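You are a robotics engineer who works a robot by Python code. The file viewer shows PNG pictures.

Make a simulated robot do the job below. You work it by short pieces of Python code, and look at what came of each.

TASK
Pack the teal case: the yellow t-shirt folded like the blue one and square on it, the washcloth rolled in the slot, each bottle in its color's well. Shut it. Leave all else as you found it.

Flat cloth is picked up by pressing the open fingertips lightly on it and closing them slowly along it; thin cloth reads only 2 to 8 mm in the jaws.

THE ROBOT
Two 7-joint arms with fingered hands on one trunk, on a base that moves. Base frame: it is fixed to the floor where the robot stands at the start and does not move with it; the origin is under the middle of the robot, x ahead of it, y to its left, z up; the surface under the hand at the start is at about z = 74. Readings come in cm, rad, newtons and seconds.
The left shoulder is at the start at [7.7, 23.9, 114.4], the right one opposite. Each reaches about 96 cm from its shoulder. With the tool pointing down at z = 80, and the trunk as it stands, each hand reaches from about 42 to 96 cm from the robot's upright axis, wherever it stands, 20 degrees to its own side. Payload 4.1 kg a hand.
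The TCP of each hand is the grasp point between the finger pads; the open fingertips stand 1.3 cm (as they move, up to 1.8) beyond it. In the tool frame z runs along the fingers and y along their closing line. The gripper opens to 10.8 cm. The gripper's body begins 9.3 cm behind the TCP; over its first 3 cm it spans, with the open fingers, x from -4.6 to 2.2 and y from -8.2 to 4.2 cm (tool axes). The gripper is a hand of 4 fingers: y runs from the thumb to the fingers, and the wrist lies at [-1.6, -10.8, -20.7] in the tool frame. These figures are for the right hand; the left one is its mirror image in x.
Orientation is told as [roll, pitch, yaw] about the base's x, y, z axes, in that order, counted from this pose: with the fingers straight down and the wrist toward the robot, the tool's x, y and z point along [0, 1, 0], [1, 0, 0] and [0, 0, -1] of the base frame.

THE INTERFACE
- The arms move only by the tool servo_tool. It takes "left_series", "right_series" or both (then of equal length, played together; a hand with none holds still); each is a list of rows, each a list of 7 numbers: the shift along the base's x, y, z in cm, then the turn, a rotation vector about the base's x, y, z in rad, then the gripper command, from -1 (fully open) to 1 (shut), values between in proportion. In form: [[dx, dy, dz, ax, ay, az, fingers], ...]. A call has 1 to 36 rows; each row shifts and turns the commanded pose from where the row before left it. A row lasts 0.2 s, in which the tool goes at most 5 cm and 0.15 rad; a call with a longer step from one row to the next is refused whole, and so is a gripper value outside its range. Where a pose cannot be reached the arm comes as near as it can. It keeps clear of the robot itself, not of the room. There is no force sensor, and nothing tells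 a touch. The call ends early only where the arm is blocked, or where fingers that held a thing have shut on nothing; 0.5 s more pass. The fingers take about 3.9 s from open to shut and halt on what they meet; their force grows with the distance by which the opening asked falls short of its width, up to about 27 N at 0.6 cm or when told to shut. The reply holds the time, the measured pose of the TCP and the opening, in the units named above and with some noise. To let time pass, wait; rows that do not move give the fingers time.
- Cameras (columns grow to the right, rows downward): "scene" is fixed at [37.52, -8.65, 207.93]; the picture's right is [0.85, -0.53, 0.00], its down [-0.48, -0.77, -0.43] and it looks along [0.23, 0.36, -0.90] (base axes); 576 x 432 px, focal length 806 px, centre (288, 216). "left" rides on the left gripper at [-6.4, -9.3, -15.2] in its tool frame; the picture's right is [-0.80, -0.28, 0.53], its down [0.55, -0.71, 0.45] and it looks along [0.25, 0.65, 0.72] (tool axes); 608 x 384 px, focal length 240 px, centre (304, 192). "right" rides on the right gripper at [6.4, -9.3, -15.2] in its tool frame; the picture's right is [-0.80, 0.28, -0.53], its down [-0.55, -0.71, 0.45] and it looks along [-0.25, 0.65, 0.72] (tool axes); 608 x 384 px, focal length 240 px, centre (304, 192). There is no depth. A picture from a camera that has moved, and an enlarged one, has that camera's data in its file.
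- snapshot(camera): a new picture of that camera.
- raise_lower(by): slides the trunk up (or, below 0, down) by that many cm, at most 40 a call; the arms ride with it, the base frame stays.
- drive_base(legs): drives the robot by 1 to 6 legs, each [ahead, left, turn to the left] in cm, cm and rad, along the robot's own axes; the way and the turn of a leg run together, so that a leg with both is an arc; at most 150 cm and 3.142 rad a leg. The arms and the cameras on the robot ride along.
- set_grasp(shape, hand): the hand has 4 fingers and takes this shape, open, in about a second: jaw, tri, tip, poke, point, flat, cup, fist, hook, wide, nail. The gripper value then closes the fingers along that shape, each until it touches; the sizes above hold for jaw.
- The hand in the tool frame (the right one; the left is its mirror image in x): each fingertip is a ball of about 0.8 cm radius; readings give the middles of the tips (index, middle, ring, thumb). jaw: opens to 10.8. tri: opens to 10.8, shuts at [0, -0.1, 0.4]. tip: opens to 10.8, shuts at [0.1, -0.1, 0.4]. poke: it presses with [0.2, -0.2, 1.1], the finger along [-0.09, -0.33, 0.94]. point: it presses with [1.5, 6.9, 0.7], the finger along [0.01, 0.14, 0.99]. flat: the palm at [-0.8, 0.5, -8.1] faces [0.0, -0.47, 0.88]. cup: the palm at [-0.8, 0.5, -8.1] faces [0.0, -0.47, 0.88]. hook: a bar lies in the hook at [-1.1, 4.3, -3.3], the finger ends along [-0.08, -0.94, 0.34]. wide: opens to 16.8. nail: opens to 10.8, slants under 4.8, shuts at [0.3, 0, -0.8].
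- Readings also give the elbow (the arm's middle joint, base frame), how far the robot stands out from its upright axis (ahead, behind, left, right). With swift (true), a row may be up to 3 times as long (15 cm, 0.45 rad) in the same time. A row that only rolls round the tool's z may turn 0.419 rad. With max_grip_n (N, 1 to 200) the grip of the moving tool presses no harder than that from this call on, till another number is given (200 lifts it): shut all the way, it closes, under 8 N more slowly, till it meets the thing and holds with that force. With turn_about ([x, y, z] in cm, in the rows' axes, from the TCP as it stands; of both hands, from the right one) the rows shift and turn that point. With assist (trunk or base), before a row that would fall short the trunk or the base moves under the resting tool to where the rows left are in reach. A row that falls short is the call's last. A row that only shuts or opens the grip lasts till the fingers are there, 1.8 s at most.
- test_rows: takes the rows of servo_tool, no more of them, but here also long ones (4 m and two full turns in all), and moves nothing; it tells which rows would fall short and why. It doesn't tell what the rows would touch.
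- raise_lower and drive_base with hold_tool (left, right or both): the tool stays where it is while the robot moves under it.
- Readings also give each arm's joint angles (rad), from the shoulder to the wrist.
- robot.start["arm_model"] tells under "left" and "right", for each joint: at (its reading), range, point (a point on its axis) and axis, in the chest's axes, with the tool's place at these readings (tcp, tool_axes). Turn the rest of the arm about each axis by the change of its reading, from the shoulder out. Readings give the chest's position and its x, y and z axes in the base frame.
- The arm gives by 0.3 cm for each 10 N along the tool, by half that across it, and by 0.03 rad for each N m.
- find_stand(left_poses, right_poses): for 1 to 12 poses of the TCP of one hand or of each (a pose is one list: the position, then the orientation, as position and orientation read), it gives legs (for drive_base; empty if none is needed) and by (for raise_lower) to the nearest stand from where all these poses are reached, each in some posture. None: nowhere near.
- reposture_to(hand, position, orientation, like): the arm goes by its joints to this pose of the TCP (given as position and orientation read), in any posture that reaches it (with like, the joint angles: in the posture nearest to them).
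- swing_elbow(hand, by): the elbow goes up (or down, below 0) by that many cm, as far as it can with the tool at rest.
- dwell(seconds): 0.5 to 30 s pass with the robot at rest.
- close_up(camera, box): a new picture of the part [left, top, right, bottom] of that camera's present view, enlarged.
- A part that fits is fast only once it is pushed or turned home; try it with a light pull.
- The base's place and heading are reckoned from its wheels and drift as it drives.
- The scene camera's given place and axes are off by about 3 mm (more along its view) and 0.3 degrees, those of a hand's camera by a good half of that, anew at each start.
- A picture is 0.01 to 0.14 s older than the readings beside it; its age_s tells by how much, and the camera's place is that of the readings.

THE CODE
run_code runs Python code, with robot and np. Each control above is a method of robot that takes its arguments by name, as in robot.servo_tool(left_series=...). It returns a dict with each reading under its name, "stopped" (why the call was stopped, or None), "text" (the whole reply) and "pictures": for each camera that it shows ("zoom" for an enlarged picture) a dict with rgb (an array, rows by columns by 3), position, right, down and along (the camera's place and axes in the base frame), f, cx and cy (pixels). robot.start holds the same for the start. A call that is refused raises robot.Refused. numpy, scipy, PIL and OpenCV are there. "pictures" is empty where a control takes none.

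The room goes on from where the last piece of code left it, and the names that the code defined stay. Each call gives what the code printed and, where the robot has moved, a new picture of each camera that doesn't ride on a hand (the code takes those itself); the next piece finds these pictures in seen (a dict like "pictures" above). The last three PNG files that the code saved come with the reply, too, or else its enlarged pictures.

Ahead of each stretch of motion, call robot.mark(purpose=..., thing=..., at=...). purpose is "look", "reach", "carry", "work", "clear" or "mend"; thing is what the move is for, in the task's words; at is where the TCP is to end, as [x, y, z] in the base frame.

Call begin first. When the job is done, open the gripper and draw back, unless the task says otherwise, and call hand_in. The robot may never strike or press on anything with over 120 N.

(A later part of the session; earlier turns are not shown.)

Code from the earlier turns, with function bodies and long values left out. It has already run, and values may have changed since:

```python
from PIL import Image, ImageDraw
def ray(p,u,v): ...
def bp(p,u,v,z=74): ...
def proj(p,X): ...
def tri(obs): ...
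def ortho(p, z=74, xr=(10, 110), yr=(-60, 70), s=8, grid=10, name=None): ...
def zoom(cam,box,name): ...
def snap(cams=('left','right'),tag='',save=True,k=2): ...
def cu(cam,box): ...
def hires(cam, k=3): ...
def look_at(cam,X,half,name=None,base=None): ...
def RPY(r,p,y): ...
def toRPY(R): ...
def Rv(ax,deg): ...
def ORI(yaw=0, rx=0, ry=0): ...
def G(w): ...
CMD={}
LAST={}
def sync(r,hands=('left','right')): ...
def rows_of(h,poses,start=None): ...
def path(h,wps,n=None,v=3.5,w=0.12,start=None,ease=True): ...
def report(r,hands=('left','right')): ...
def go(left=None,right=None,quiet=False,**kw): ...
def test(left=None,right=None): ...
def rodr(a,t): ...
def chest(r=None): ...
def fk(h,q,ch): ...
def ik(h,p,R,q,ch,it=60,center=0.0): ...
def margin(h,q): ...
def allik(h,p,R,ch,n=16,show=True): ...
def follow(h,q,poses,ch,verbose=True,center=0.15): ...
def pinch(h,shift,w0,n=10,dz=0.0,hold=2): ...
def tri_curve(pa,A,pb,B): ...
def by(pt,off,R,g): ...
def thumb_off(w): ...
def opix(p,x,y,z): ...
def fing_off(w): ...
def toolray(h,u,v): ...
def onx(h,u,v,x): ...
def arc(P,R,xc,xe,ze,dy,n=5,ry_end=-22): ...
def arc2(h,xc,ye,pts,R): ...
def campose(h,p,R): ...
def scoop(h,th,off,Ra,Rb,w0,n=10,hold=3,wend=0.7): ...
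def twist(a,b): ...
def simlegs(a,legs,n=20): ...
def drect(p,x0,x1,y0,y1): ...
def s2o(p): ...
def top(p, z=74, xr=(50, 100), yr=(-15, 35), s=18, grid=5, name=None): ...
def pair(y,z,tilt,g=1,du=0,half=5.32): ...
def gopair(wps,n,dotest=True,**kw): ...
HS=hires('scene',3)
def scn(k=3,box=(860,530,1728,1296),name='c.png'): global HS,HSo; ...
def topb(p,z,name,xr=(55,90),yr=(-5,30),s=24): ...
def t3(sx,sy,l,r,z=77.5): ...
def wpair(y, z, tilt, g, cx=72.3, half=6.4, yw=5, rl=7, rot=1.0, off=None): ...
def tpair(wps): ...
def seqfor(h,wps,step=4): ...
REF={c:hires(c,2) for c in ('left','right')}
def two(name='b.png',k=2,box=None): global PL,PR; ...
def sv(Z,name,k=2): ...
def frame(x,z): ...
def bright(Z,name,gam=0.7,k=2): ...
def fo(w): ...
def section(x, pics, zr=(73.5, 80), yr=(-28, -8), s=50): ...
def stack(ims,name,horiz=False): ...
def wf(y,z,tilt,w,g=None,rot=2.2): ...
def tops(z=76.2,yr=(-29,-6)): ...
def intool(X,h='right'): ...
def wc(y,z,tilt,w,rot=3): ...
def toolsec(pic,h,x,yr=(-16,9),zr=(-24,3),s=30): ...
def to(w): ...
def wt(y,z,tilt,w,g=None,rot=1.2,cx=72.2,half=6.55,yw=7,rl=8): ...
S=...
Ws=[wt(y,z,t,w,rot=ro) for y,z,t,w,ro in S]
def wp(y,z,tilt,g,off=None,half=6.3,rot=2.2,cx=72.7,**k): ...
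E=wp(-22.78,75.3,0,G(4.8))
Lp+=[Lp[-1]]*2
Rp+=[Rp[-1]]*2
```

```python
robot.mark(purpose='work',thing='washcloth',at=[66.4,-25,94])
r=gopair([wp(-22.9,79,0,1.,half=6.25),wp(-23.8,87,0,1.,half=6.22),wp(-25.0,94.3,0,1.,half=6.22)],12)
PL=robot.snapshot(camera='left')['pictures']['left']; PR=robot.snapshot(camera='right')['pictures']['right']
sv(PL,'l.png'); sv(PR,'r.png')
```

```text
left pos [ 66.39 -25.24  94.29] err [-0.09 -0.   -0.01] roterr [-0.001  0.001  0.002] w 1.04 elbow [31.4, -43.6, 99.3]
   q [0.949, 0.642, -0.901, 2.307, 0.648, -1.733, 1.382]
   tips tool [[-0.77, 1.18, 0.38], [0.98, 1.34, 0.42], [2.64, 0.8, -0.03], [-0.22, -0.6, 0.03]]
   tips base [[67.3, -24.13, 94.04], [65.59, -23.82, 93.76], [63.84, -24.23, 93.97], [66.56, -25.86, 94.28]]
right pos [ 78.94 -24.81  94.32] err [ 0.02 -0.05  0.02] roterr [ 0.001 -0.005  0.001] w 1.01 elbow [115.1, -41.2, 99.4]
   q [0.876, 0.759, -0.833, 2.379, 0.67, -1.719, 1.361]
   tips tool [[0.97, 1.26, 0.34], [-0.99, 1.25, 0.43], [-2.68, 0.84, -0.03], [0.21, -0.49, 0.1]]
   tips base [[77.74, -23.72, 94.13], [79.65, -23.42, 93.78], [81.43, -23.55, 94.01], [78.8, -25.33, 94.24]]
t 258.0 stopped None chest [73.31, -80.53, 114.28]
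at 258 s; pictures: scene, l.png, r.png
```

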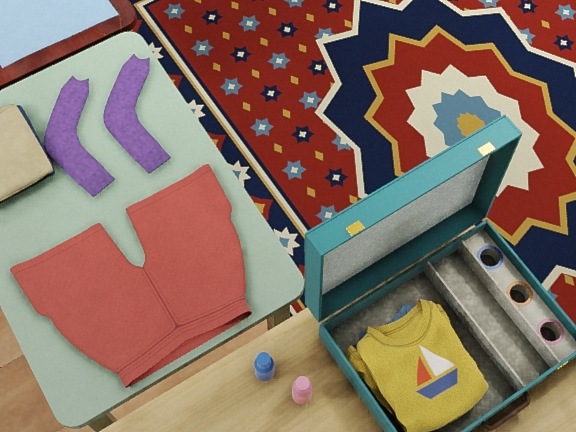

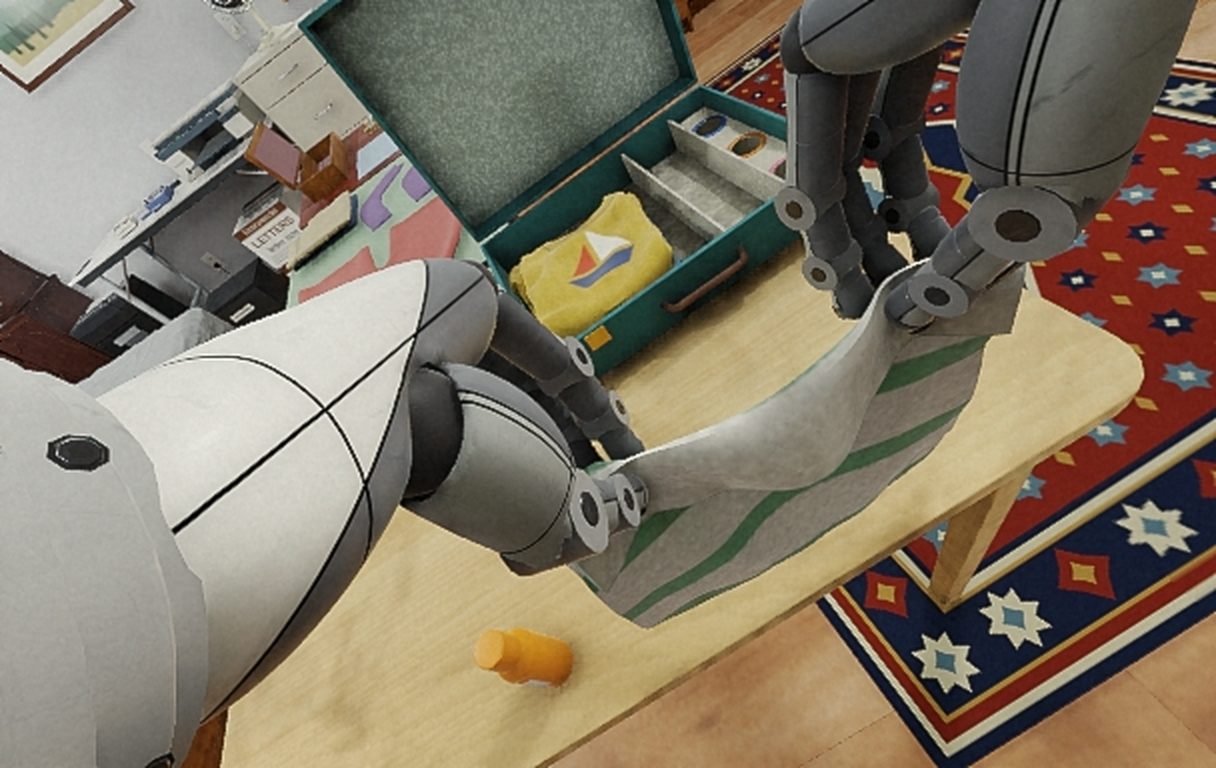

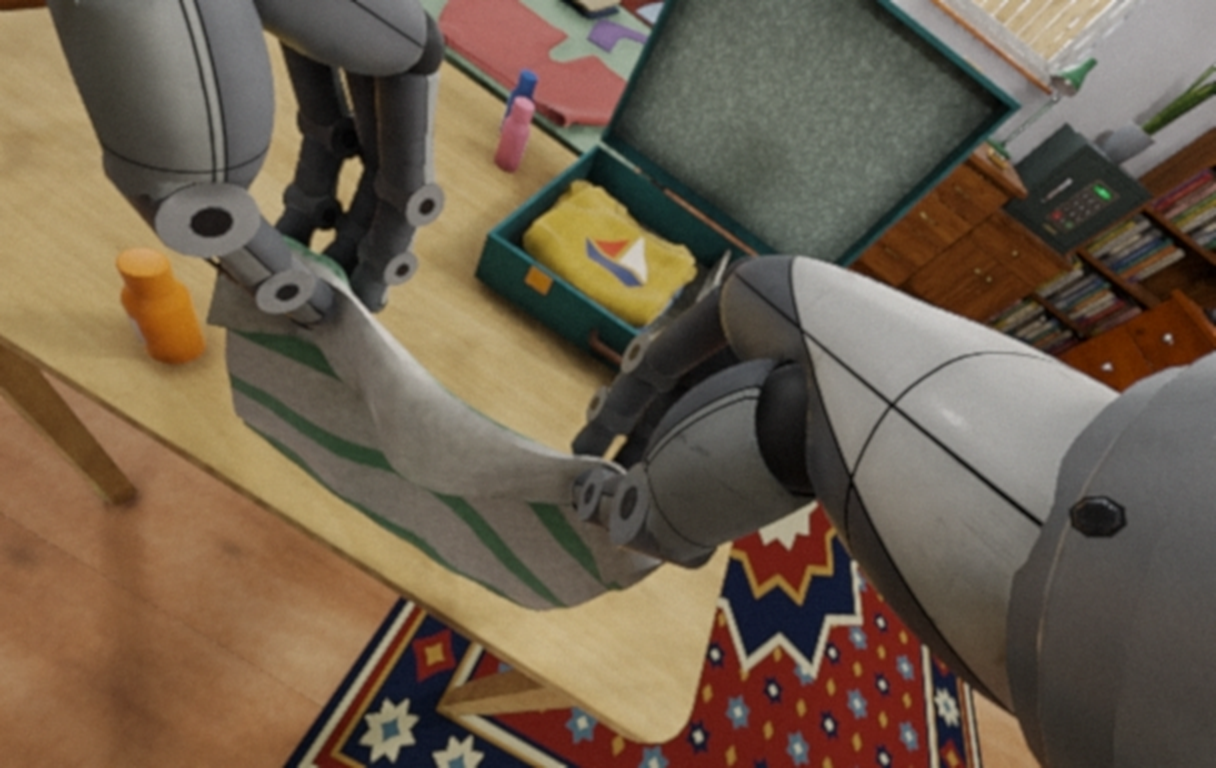

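```python
ZL=cu('left',[270,150,530,335]); ZR=cu('right',[80,130,370,320])
bright(ZL,'l.png',0.6); bright(ZR,'r.png',0.6)
```

```text
at 261 s; pictures: l.png, r.png
```

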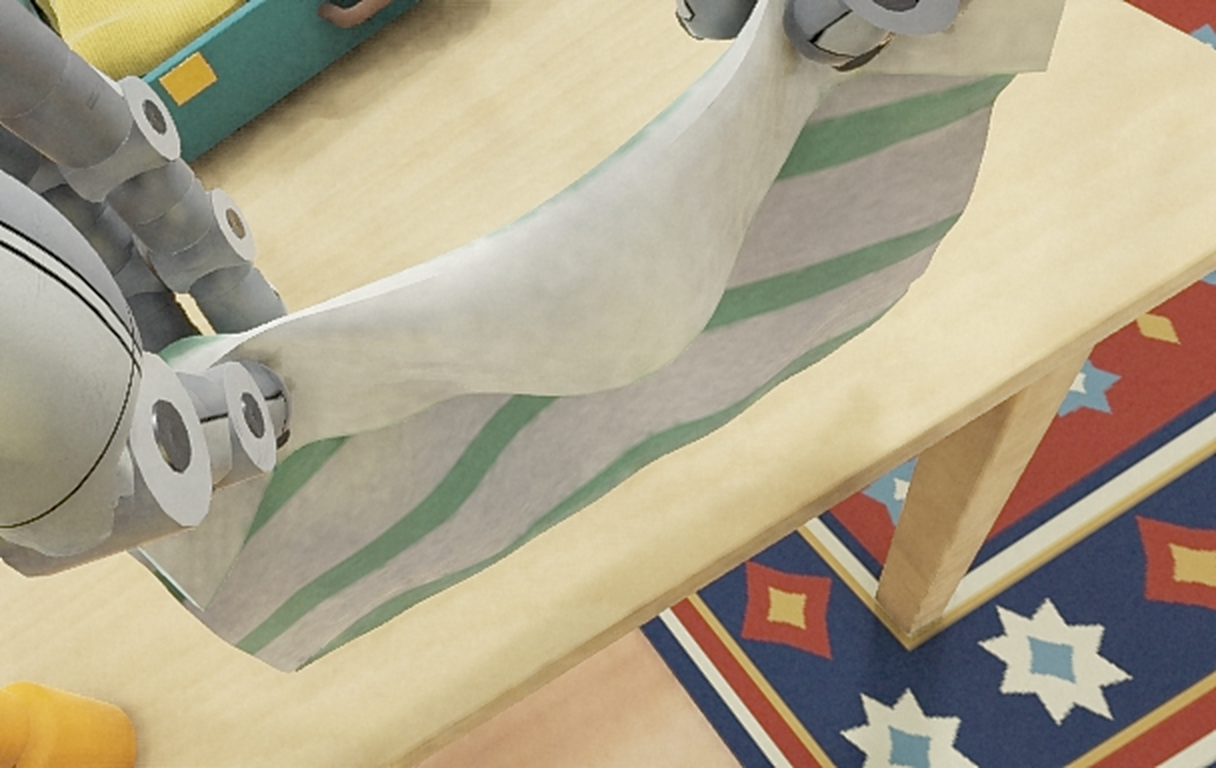

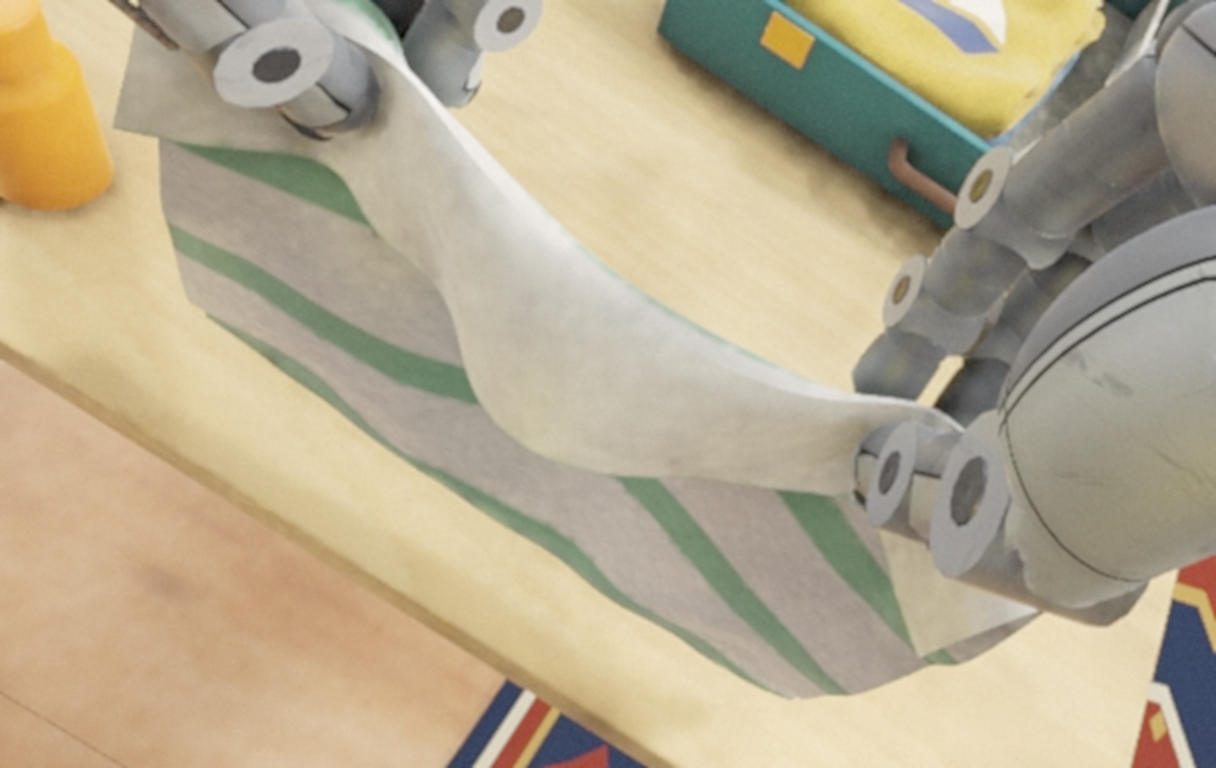

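```python
H=dict(half=6.25)
W=[wp(-28.6,93.0,-2,1.,**H),wp(-29.9,90.4,-3,1.,**H),wp(-26.5,89.7,0,1.,**H),wp(-22.3,88.0,5,1.,**H),wp(-15.0,82.0,20,1.,**H),wp(-10.9,78.5,36,1.,**H),wp(-10.7,77.1,44,1.,**H),wp(-12.1,76.55,45,1.,**H)]
robot.mark(purpose='work',thing='washcloth',at=[66.4,-12.3,76.55])
Lp=path('left',[w[0] for w in W[:2]],n=5); Rp=path('right',[w[1] for w in W[:2]],n=5)
Lp+=path('left',[w[0] for w in W[2:6]],n=17,start=W[1][0]); Rp+=path('right',[w[1] for w in W[2:6]],n=17,start=W[1][1])
Lp+=path('left',[w[0] for w in W[6:]],n=6,start=W[5][0]); Rp+=path('right',[w[1] for w in W[6:]],n=6,start=W[5][1])
t=test(Lp,Rp)
if 'every row' in t['text']:
    r=go(Lp,Rp); two(); tops(74.45,(-28,-6))
```

```text
every row is in reach
left fingertips at the last pose, as now bent (base frame): [[67.3, -11.3, 77.1], [65.5, -11.0, 77.2], [63.8, -11.4, 77.1], [66.5, -12.7, 76.0]]
right fingertips at the last pose, as now bent (base frame): [[77.8, -11.0, 77.1], [79.6, -10.5, 77.2], [81.4, -10.7, 77.1], [78.8, -12.2, 76.1]]
left pos [ 66.41 -12.36  76.58] err [-0.04 -0.02  0.03] roterr [-0.001  0.002  0.002] w 0.79 elbow [34.6, -54.1, 85.2]
   q [0.546, 0.475, -1.101, 1.555, -0.85, -0.85, 1.703]
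   tips tool [[-0.77, 1.31, 0.42], [0.98, 1.34, 0.42], [2.69, 0.75, 0.1], [-0.22, -0.44, 0.12]]
   tips base [[67.34, -11.27, 77.23], [65.61, -10.99, 77.23], [63.83, -11.38, 77.02], [66.6, -12.61, 76.18]]
right pos [ 78.89 -11.94  76.59] err [-0.06 -0.08  0.04] roterr [ 0.001 -0.    -0.001] w 0.29 elbow [112.0, -53.8, 84.1]
   q [0.415, 0.543, -0.944, 1.62, -0.878, -0.757, 1.649]
   tips tool [[0.85, 1.09, 0.45], [-0.96, 1.07, 0.47], [-2.75, 0.53, -0.04], [0.17, -0.43, 0.22]]
   tips base [[77.83, -11.07, 77.06], [79.59, -10.67, 77.02], [81.5, -11.0, 76.97], [78.75, -12.12, 76.13]]
t 266.7 stopped None chest [73.3, -80.6, 114.23]
at 267 s; pictures: scene, l.png, r.png, t2.png
```

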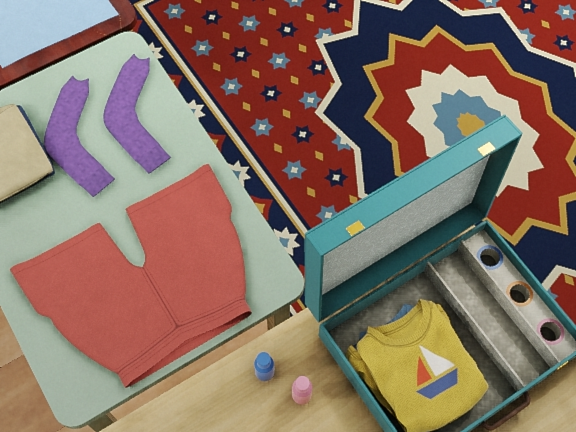

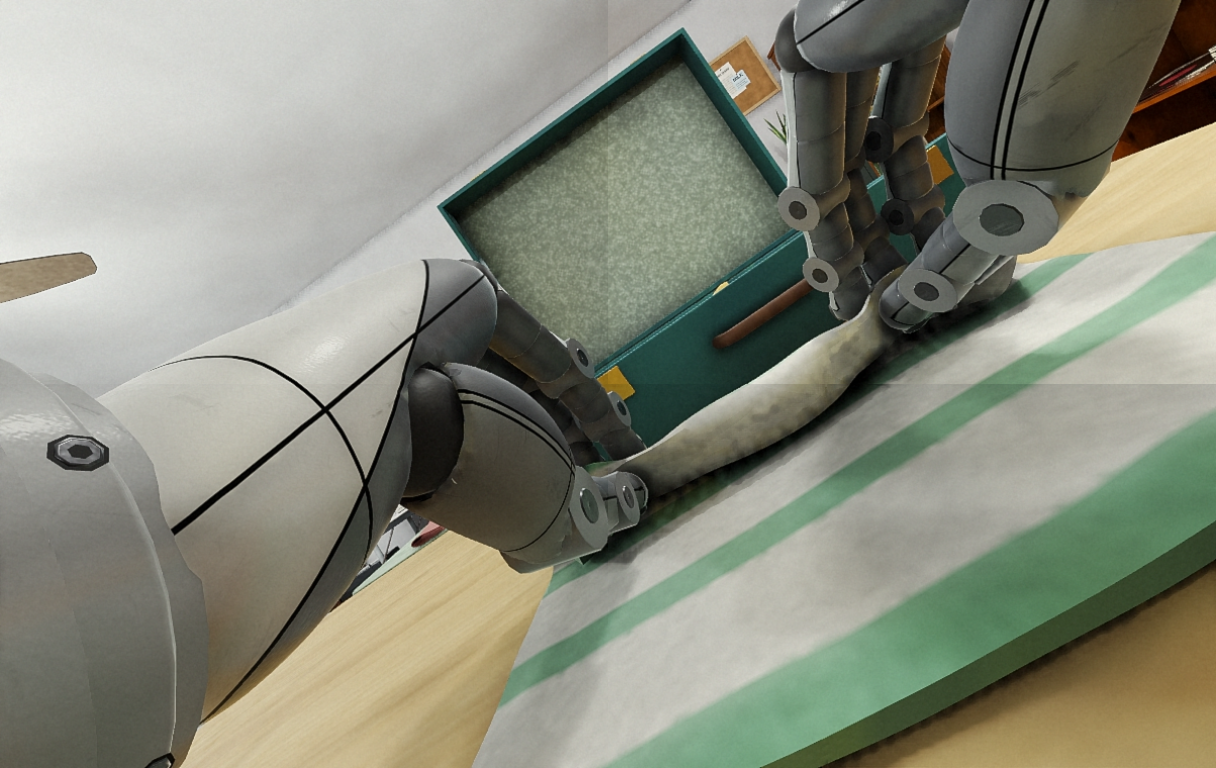

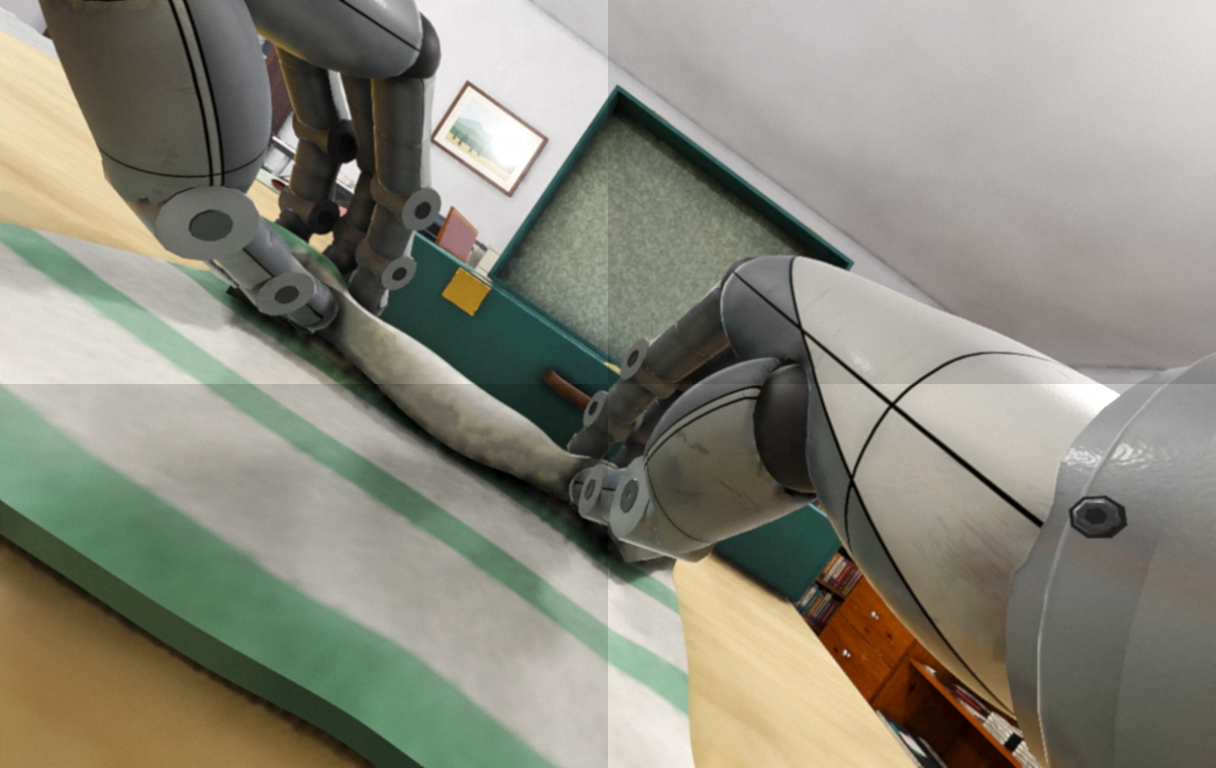

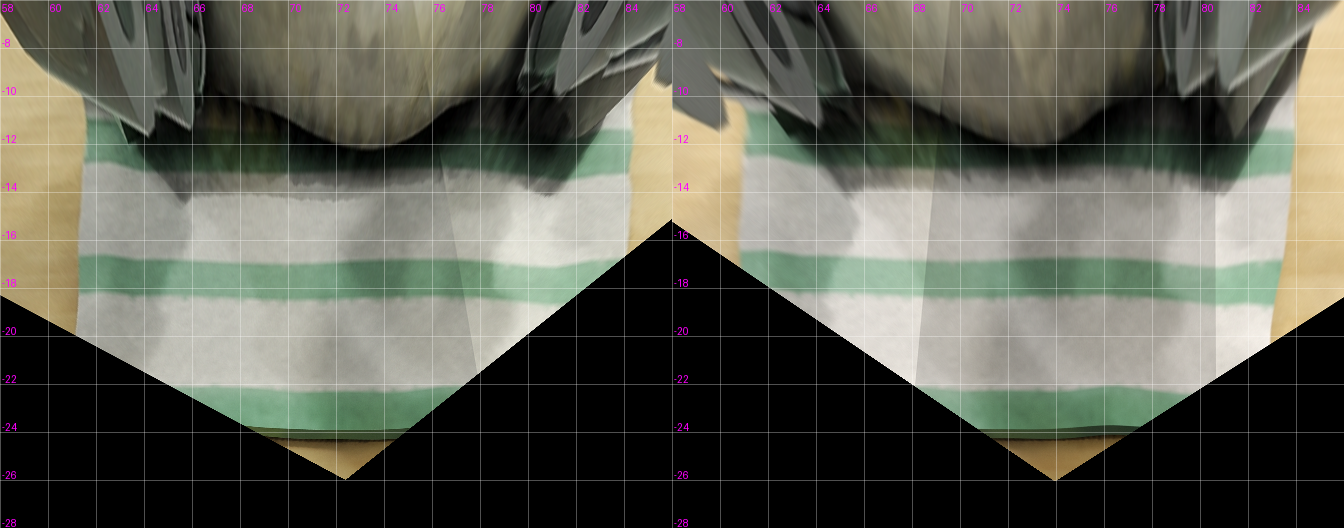

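```python
def wf(y,z,tilt,w,g=None,rot=1.2): return wpair(y,z,tilt,G(w) if g is None else g,cx=72.7,rot=rot,off=fo(w),half=6.15,yw=7,rl=8)
seq=[(-11.25,77.0,44,0.6,1.),(-11.45,76.95,42,0.6,G(0.6)),(-11.55,77.0,37,1.1,None),(-11.65,77.1,31,1.6,None),(-11.8,77.15,25,2.1,None),(-12.0,77.2,20,2.6,None),(-12.3,77.2,17,3.1,None),(-12.7,77.2,14,3.5,None),(-13.2,77.15,12,3.5,None),(-13.7,77.1,11,3.5,None),(-14.15,77.05,10,3.5,None),(-14.45,77.0,10,3.5,None)]
Ws=[wf(*s,rot=2.2-1.2*min(1,i/8)) for i,s in enumerate(seq)]
print(Ws[0][0][0],Ws[0][1][0],CMD['left'][0],CMD['right'][0])
robot.mark(purpose='work',thing='washcloth',at=[66.2,-17,77.0])
r=go([w[0] for w in Ws],[w[1] for w in Ws])
two(); tops(76.2,(-28,-6))
```

```text
[ 66.40421188 -12.5539753   76.52733319] [ 79.07727259 -12.06712541  76.52733319] [ 66.45460677 -12.33992381  76.55      ] [ 78.94539323 -11.86007619  76.55      ]
left pos [ 66.12 -17.08  76.95] err [-0.11  0.04  0.02] roterr [ 0.004 -0.     0.003] w 3.29 elbow [31.6, -48.8, 91.7]
   q [0.74, 0.593, -1.138, 1.892, 0.145, -1.183, 1.321]
   tips tool [[-0.81, 2.49, 0.42], [0.91, 2.44, 0.39], [2.75, 2.57, -0.01], [0.23, -2.52, 0.27]]
   tips base [[67.23, -14.68, 77.11], [65.52, -14.52, 76.94], [63.67, -14.23, 77.14], [65.68, -19.46, 76.17]]
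right pos [ 79.22 -16.99  76.98] err [-0.04 -0.1   0.05] roterr [ 0.    -0.004  0.002] w 3.53 elbow [114.5, -47.5, 90.5]
   q [0.623, 0.67, -1.025, 1.969, 0.127, -1.215, 1.278]
   tips tool [[0.93, 2.5, 0.5], [-1.01, 2.62, 0.41], [-2.69, 2.63, -0.04], [-0.2, -2.71, 0.28]]
   tips base [[77.89, -14.63, 77.07], [79.79, -14.21, 76.96], [81.49, -14.0, 77.22], [79.76, -19.54, 76.17]]
t 270.2 stopped None chest [73.3, -80.56, 114.3]
at 270 s; pictures: scene, l.png, r.png, t2.png
```

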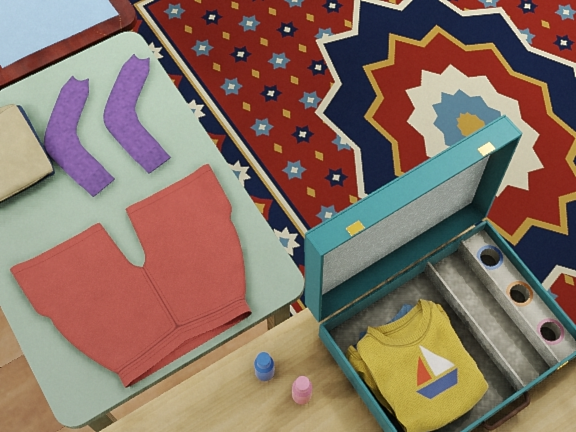

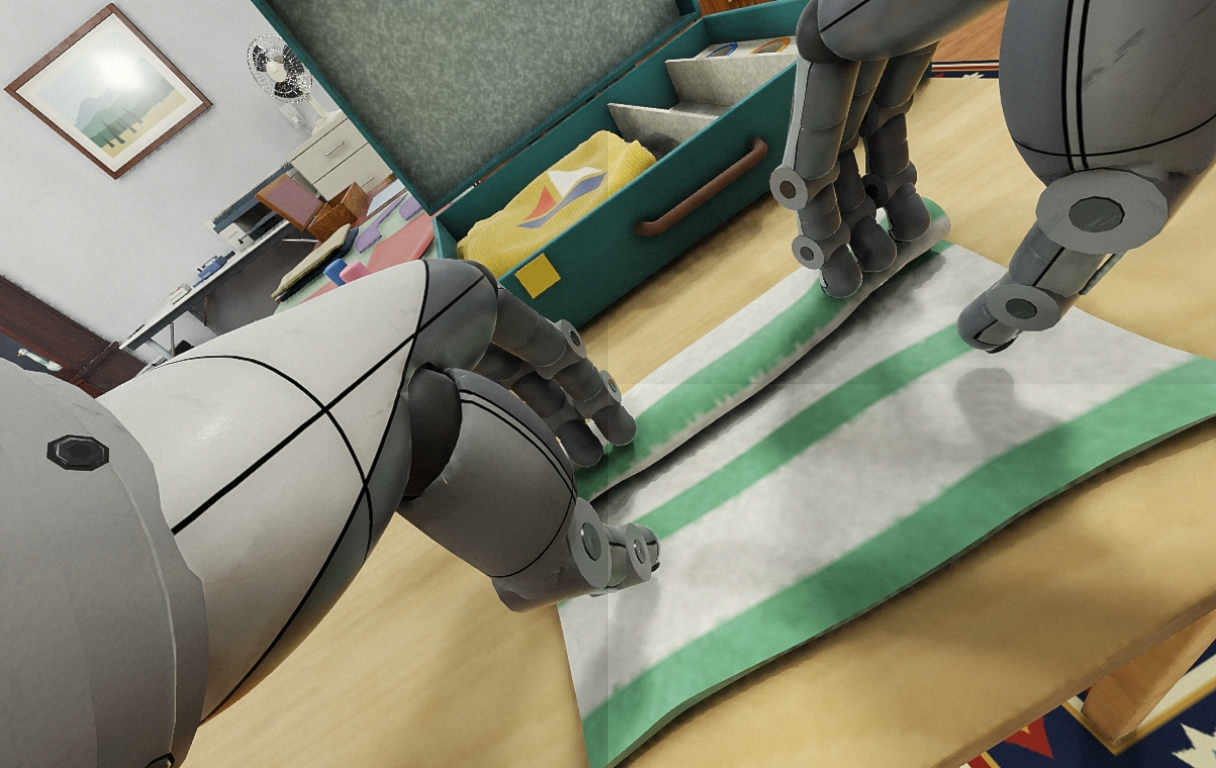

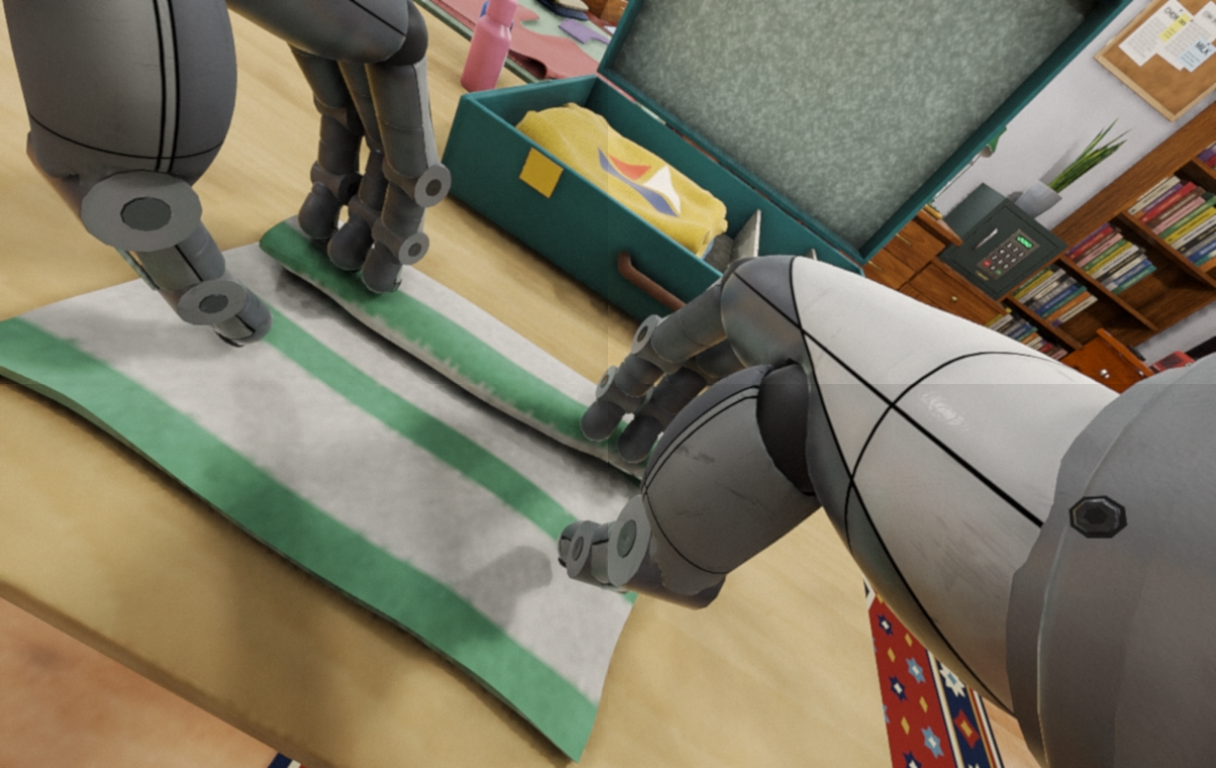

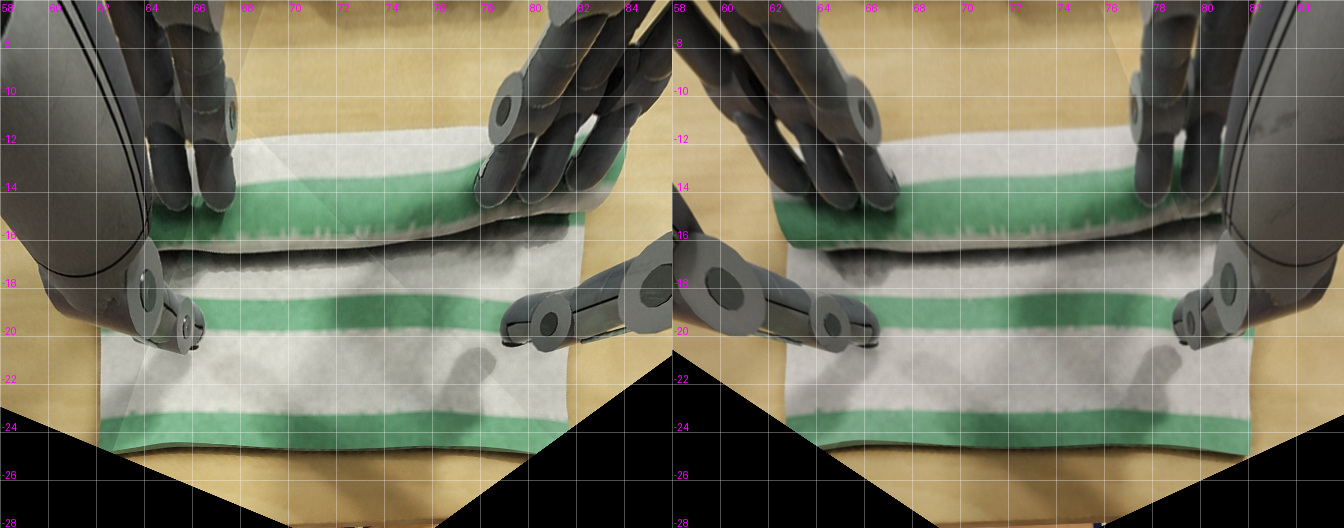

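```python
print('handle corner',tri([(PL,652,229),(PR,637,279)]))
def wtb(y,z,tilt,w,rot=1.2,cx=70.9,half=5.8,yw=8,rl=10): # y,z = thumb tip centre
    return wpair(y,z,tilt,G(w),cx=cx,rot=rot,off=to(w),half=half,yw=yw,rl=rl)
T0=wtb(-6.4,75.85,53,0.9); Th=wtb(-6.6,77.9,52,0.9)
for i,h in enumerate(('left','right')):
    p,R,g=T0[i]; m=-1 if i==0 else 1
    for nm,v in (('tip',[0,-1.24,0.35]),('IP',[0,-2.41,-2.04]),('MCP',[0.1,-3.64,-5.49]),('idx',[0.9,0.95,0.4]),('ring',[-2.8,0.6,0]),('heel',[-1.6,-8.2,-12.3]),('cam',[6.4,-9.3,-15.2]),('wrist',[-1.6,-10.8,-20.7])):
        print(h,nm,np.round(p+R@(np.array(v)*[m,1,1]),1),end='; ')
    print()
up=(CMD['right'][0]+[0,0,2.0],Rv('x',6)@CMD['right'][1],G(3.0))
mid=wtb(-12.5,79.3,36,1.8,half=6.9)[1]
Rp=path('right',[up,mid,Th[1]],n=12)
test(None,Rp+[T0[1]])
E=wtb(-15,76.3,53,0.9); E2=wtb(-23,77,50,0.9); E3=wtb(-24,76.8,-15,5.3)
robot.test_rows(left_series=rows_of('left',[CMD['left'],wtb(-12.5,79.3,36,1.8)[0],T0[0],E[0],E2[0],E3[0]]),right_series=rows_of('right',[T0[1],T0[1],T0[1],E[1],E2[1],E3[1]]))['text']
```

```text
handle corner (array([75.39304542,  2.59253798, 75.51519046]), [array([0.6, 0.9]), array([ 0.5, -0.8])])
left tip [65.1 -6.5 75.8]; left IP [64.6 -9.1 76.3]; left MCP [ 64.  -12.5  77.3]; left idx [66.3 -5.4 77.5]; left ring [62.5 -5.2 77.5]; left heel [ 60.7 -20.2  77.7]; left cam [ 67.9 -24.7  78.5]; left wrist [ 59.  -28.4  80.6]; 
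right tip [76.7 -6.3 75.8]; right IP [77.3 -8.8 76.3]; right MCP [ 78.1 -12.2  77.3]; right idx [75.5 -5.2 77.5]; right ring [79.2 -4.8 77.5]; right heel [ 81.7 -19.8  77.7]; right cam [ 74.6 -24.6  78.5]; right wrist [ 83.7 -27.8  80.6]; 
every row is in reach
right fingertips at the last pose, as now bent (base frame): [[75.2, -4.3, 78.7], [77.0, -3.8, 78.8], [78.8, -3.7, 79.1], [77.0, -7.0, 74.7]]
at 270 s; pictures: scene
```

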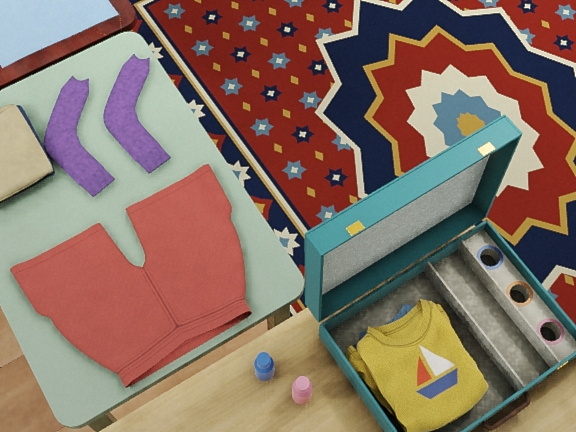

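```python
print(robot.test_rows(left_series=rows_of('left',[CMD['left'],wtb(-12.5,79.3,36,1.8)[0],T0[0],E[0],E2[0],E3[0]]),right_series=rows_of('right',[T0[1],T0[1],T0[1],E[1],E2[1],E3[1]]))['text'])
stack([top(REF['left'],77.5,(60,92),(-8,4),s=30,grid=2),top(PL,77.5,(60,92),(-8,4),s=30,grid=2),top(PR,77.5,(60,92),(-8,4),s=30,grid=2)],'t.png')
```

```text
every row is in reach
left fingertips at the last pose, as now bent (base frame): [[66.5, -18.5, 75.4], [64.7, -18.4, 75.1], [63.0, -18.0, 75.1], [64.9, -23.2, 76.5]]
right fingertips at the last pose, as now bent (base frame): [[74.8, -18.4, 75.5], [76.7, -18.0, 75.1], [78.5, -17.7, 75.1], [76.7, -23.1, 76.5]]
at 270 s; pictures: scene, t.png
```

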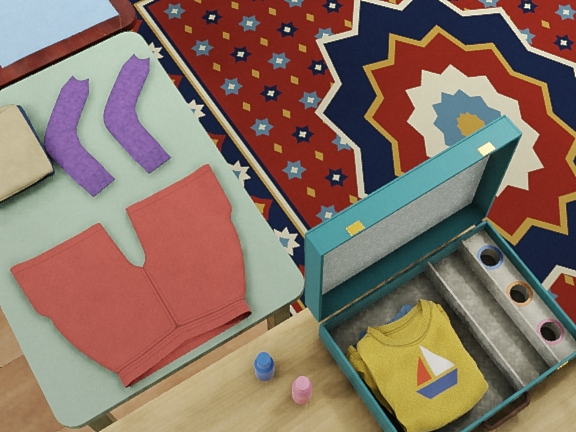

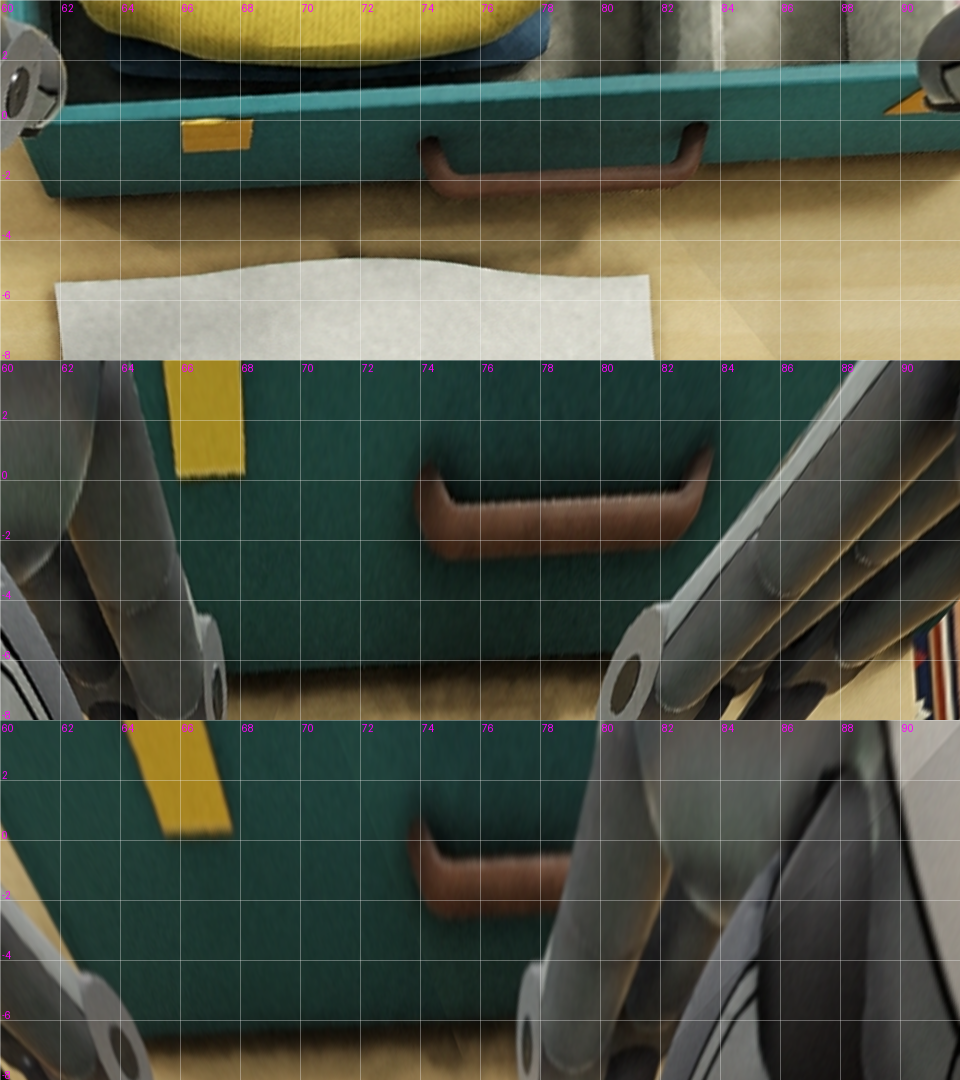

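```python
Th=wtb(-7.0,77.6,52,0.9)
Rp=path('right',[up,mid,Th[1]],n=12)
robot.mark(purpose='work',thing='washcloth',at=[float(v) for v in Th[1][0]])
r=go(None,Rp); two(); tops(76.2,(-28,-6))
```

```text
!! clock: 273.1
left_position: [66.17, -17.15, 76.96]
left_orientation: [-0.117, -0.195, 1.466]
left_gripper_width: 3.29
left_shape: jaw
left_fingertips: [[-0.81, 2.49, 0.42], [0.91, 2.44, 0.39], [2.75, 2.57, -0.01], [0.23, -2.52, 0.27]]
left_joint angles: [0.74, 0.592, -1.138, 1.892, 0.147, -1.183, 1.321]
left_elbow: [31.7, -48.7, 91.6]
right_position: [76.55, -6.91, 78.96]
right_orientation: [0.005, -0.901, 1.806]
right_gripper_width: 1.13
right_shape: jaw
right_fingertips: [[0.8, 0.88, 0.27], [-1.0, 1.1, 0.27], [-2.78, 1.29, -0.02], [0.21, -0.68, 0.16]]
right_joint angles: [0.496, 0.464, -0.887, 1.438, -1.049, -0.653, 1.791]
right_elbow: [108.7, -50.9, 84.4]
right joints allow a turn about the tool's z of: [1.047, -4.363]
trunk travel left (down, up): [-64.9, 29.1]
robot x, y, heading: [73.42, -81.1, 1.629]
stands out: [76.0, 29.0, 47.0, 46.0]
chest position: [73.29, -80.69, 114.19]
chest axes: [[-0.0606, 0.9982, -0.0027], [-0.9982, -0.0606, 0.0], [-0.0002, 0.0027, 1.0]]
stopped in row 12 (right hand): the arm was blocked; the commanded pose is now the measured one
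right pos [76.55 -6.91 78.96] err [-0.03 -0.5   0.22] roterr [-0.019  0.002 -0.005] w 1.13 elbow [108.7, -50.9, 84.4]
   q [0.496, 0.464, -0.887, 1.438, -1.049, -0.653, 1.791]
   tips tool [[0.8, 0.88, 0.27], [-1.0, 1.1, 0.27], [-2.78, 1.29, -0.02], [0.21, -0.68, 0.16]]
   tips base [[75.59, -6.36, 79.48], [77.31, -5.8, 79.65], [79.07, -5.49, 79.98], [76.41, -7.25, 78.33]]
t 273.1 stopped stopped in row 12 (right hand): the arm was blocked; the commanded pose is now the measured one chest [73.29, -80.69, 114.19]
at 273 s; pictures: scene, l.png, r.png, t2.png
```

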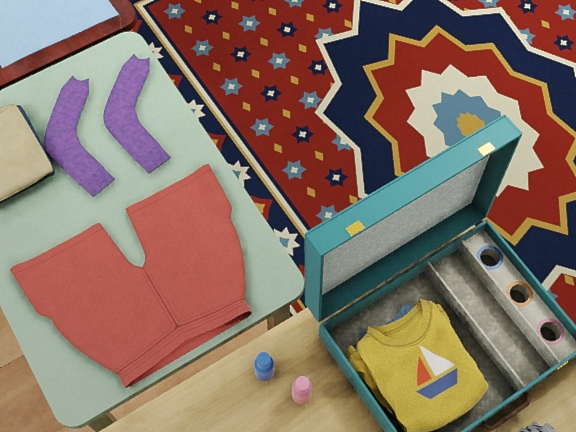

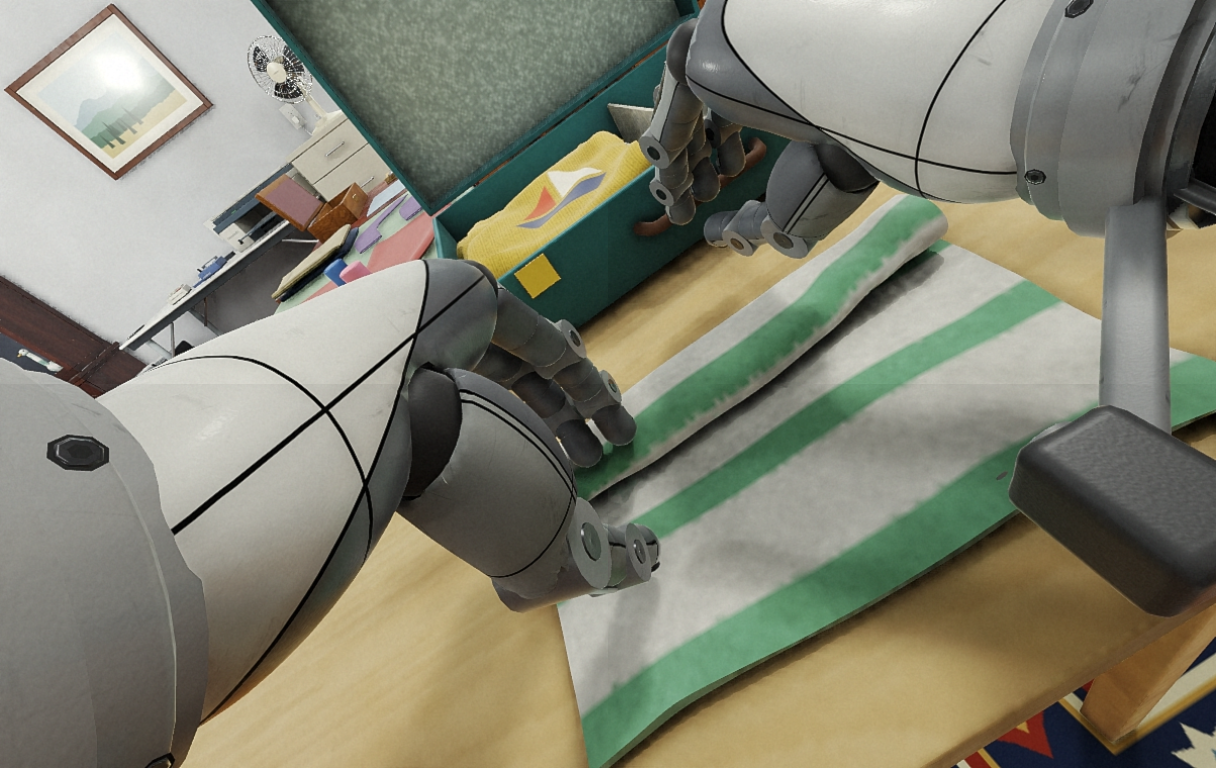

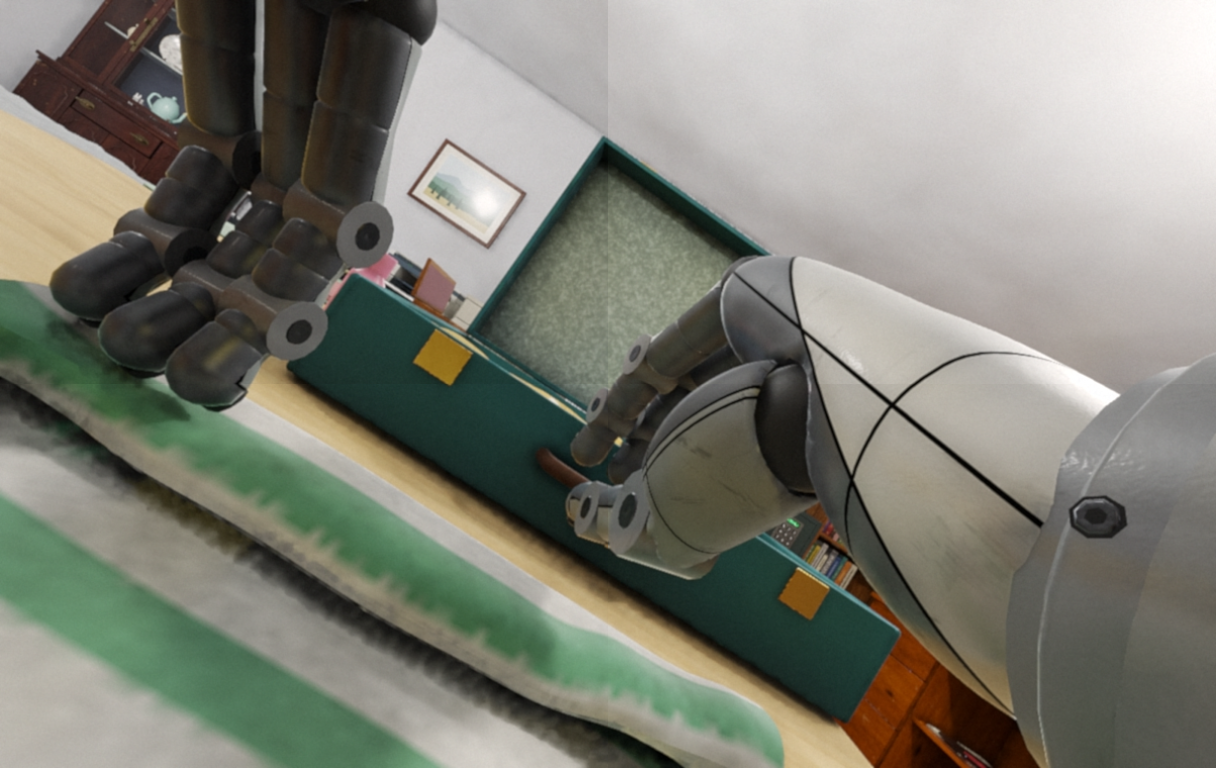

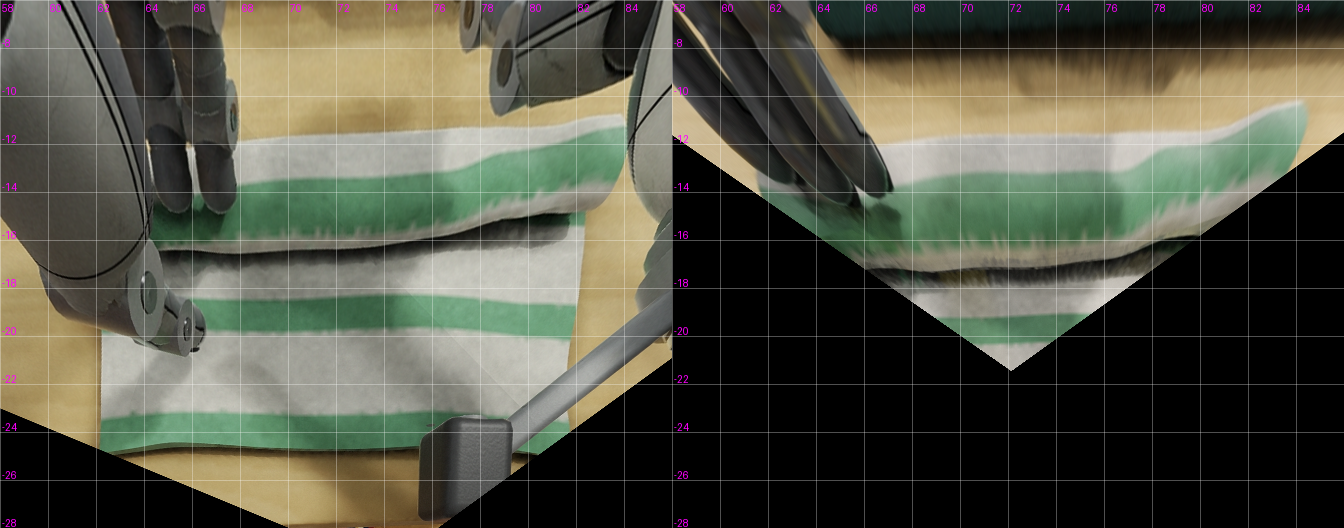

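```python
r=LAST['r']
p,R,pts,axs=fk('right',r['right_joint angles'],chest(r))
print(np.round(p,1)); print(np.round(pts,1)); print(np.round(axs,2))
Z=cu('left',[456,0,608,192]); bright(Z,'l.png',0.6)
HSp=HS; scn()
d=np.abs(HS['rgb'].astype(int)-HSp['rgb'].astype(int)).sum(2)
Image.fromarray(np.clip(d,0,255).astype(np.uint8)).crop((860,300,1728,1296)).save('d.png')
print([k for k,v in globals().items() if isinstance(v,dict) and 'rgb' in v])
```

```text
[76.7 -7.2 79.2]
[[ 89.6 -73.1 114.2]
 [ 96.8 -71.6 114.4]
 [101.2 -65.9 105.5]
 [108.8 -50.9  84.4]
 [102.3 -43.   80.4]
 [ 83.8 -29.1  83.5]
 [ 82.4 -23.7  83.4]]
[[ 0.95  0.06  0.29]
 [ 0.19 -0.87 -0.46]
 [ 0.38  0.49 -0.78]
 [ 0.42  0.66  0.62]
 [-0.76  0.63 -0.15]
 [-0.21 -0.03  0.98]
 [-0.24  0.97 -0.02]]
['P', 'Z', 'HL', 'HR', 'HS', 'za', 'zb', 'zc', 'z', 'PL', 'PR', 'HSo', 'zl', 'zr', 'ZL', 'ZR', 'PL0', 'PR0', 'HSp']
at 273 s; pictures: l.png, c.png, d.png
```

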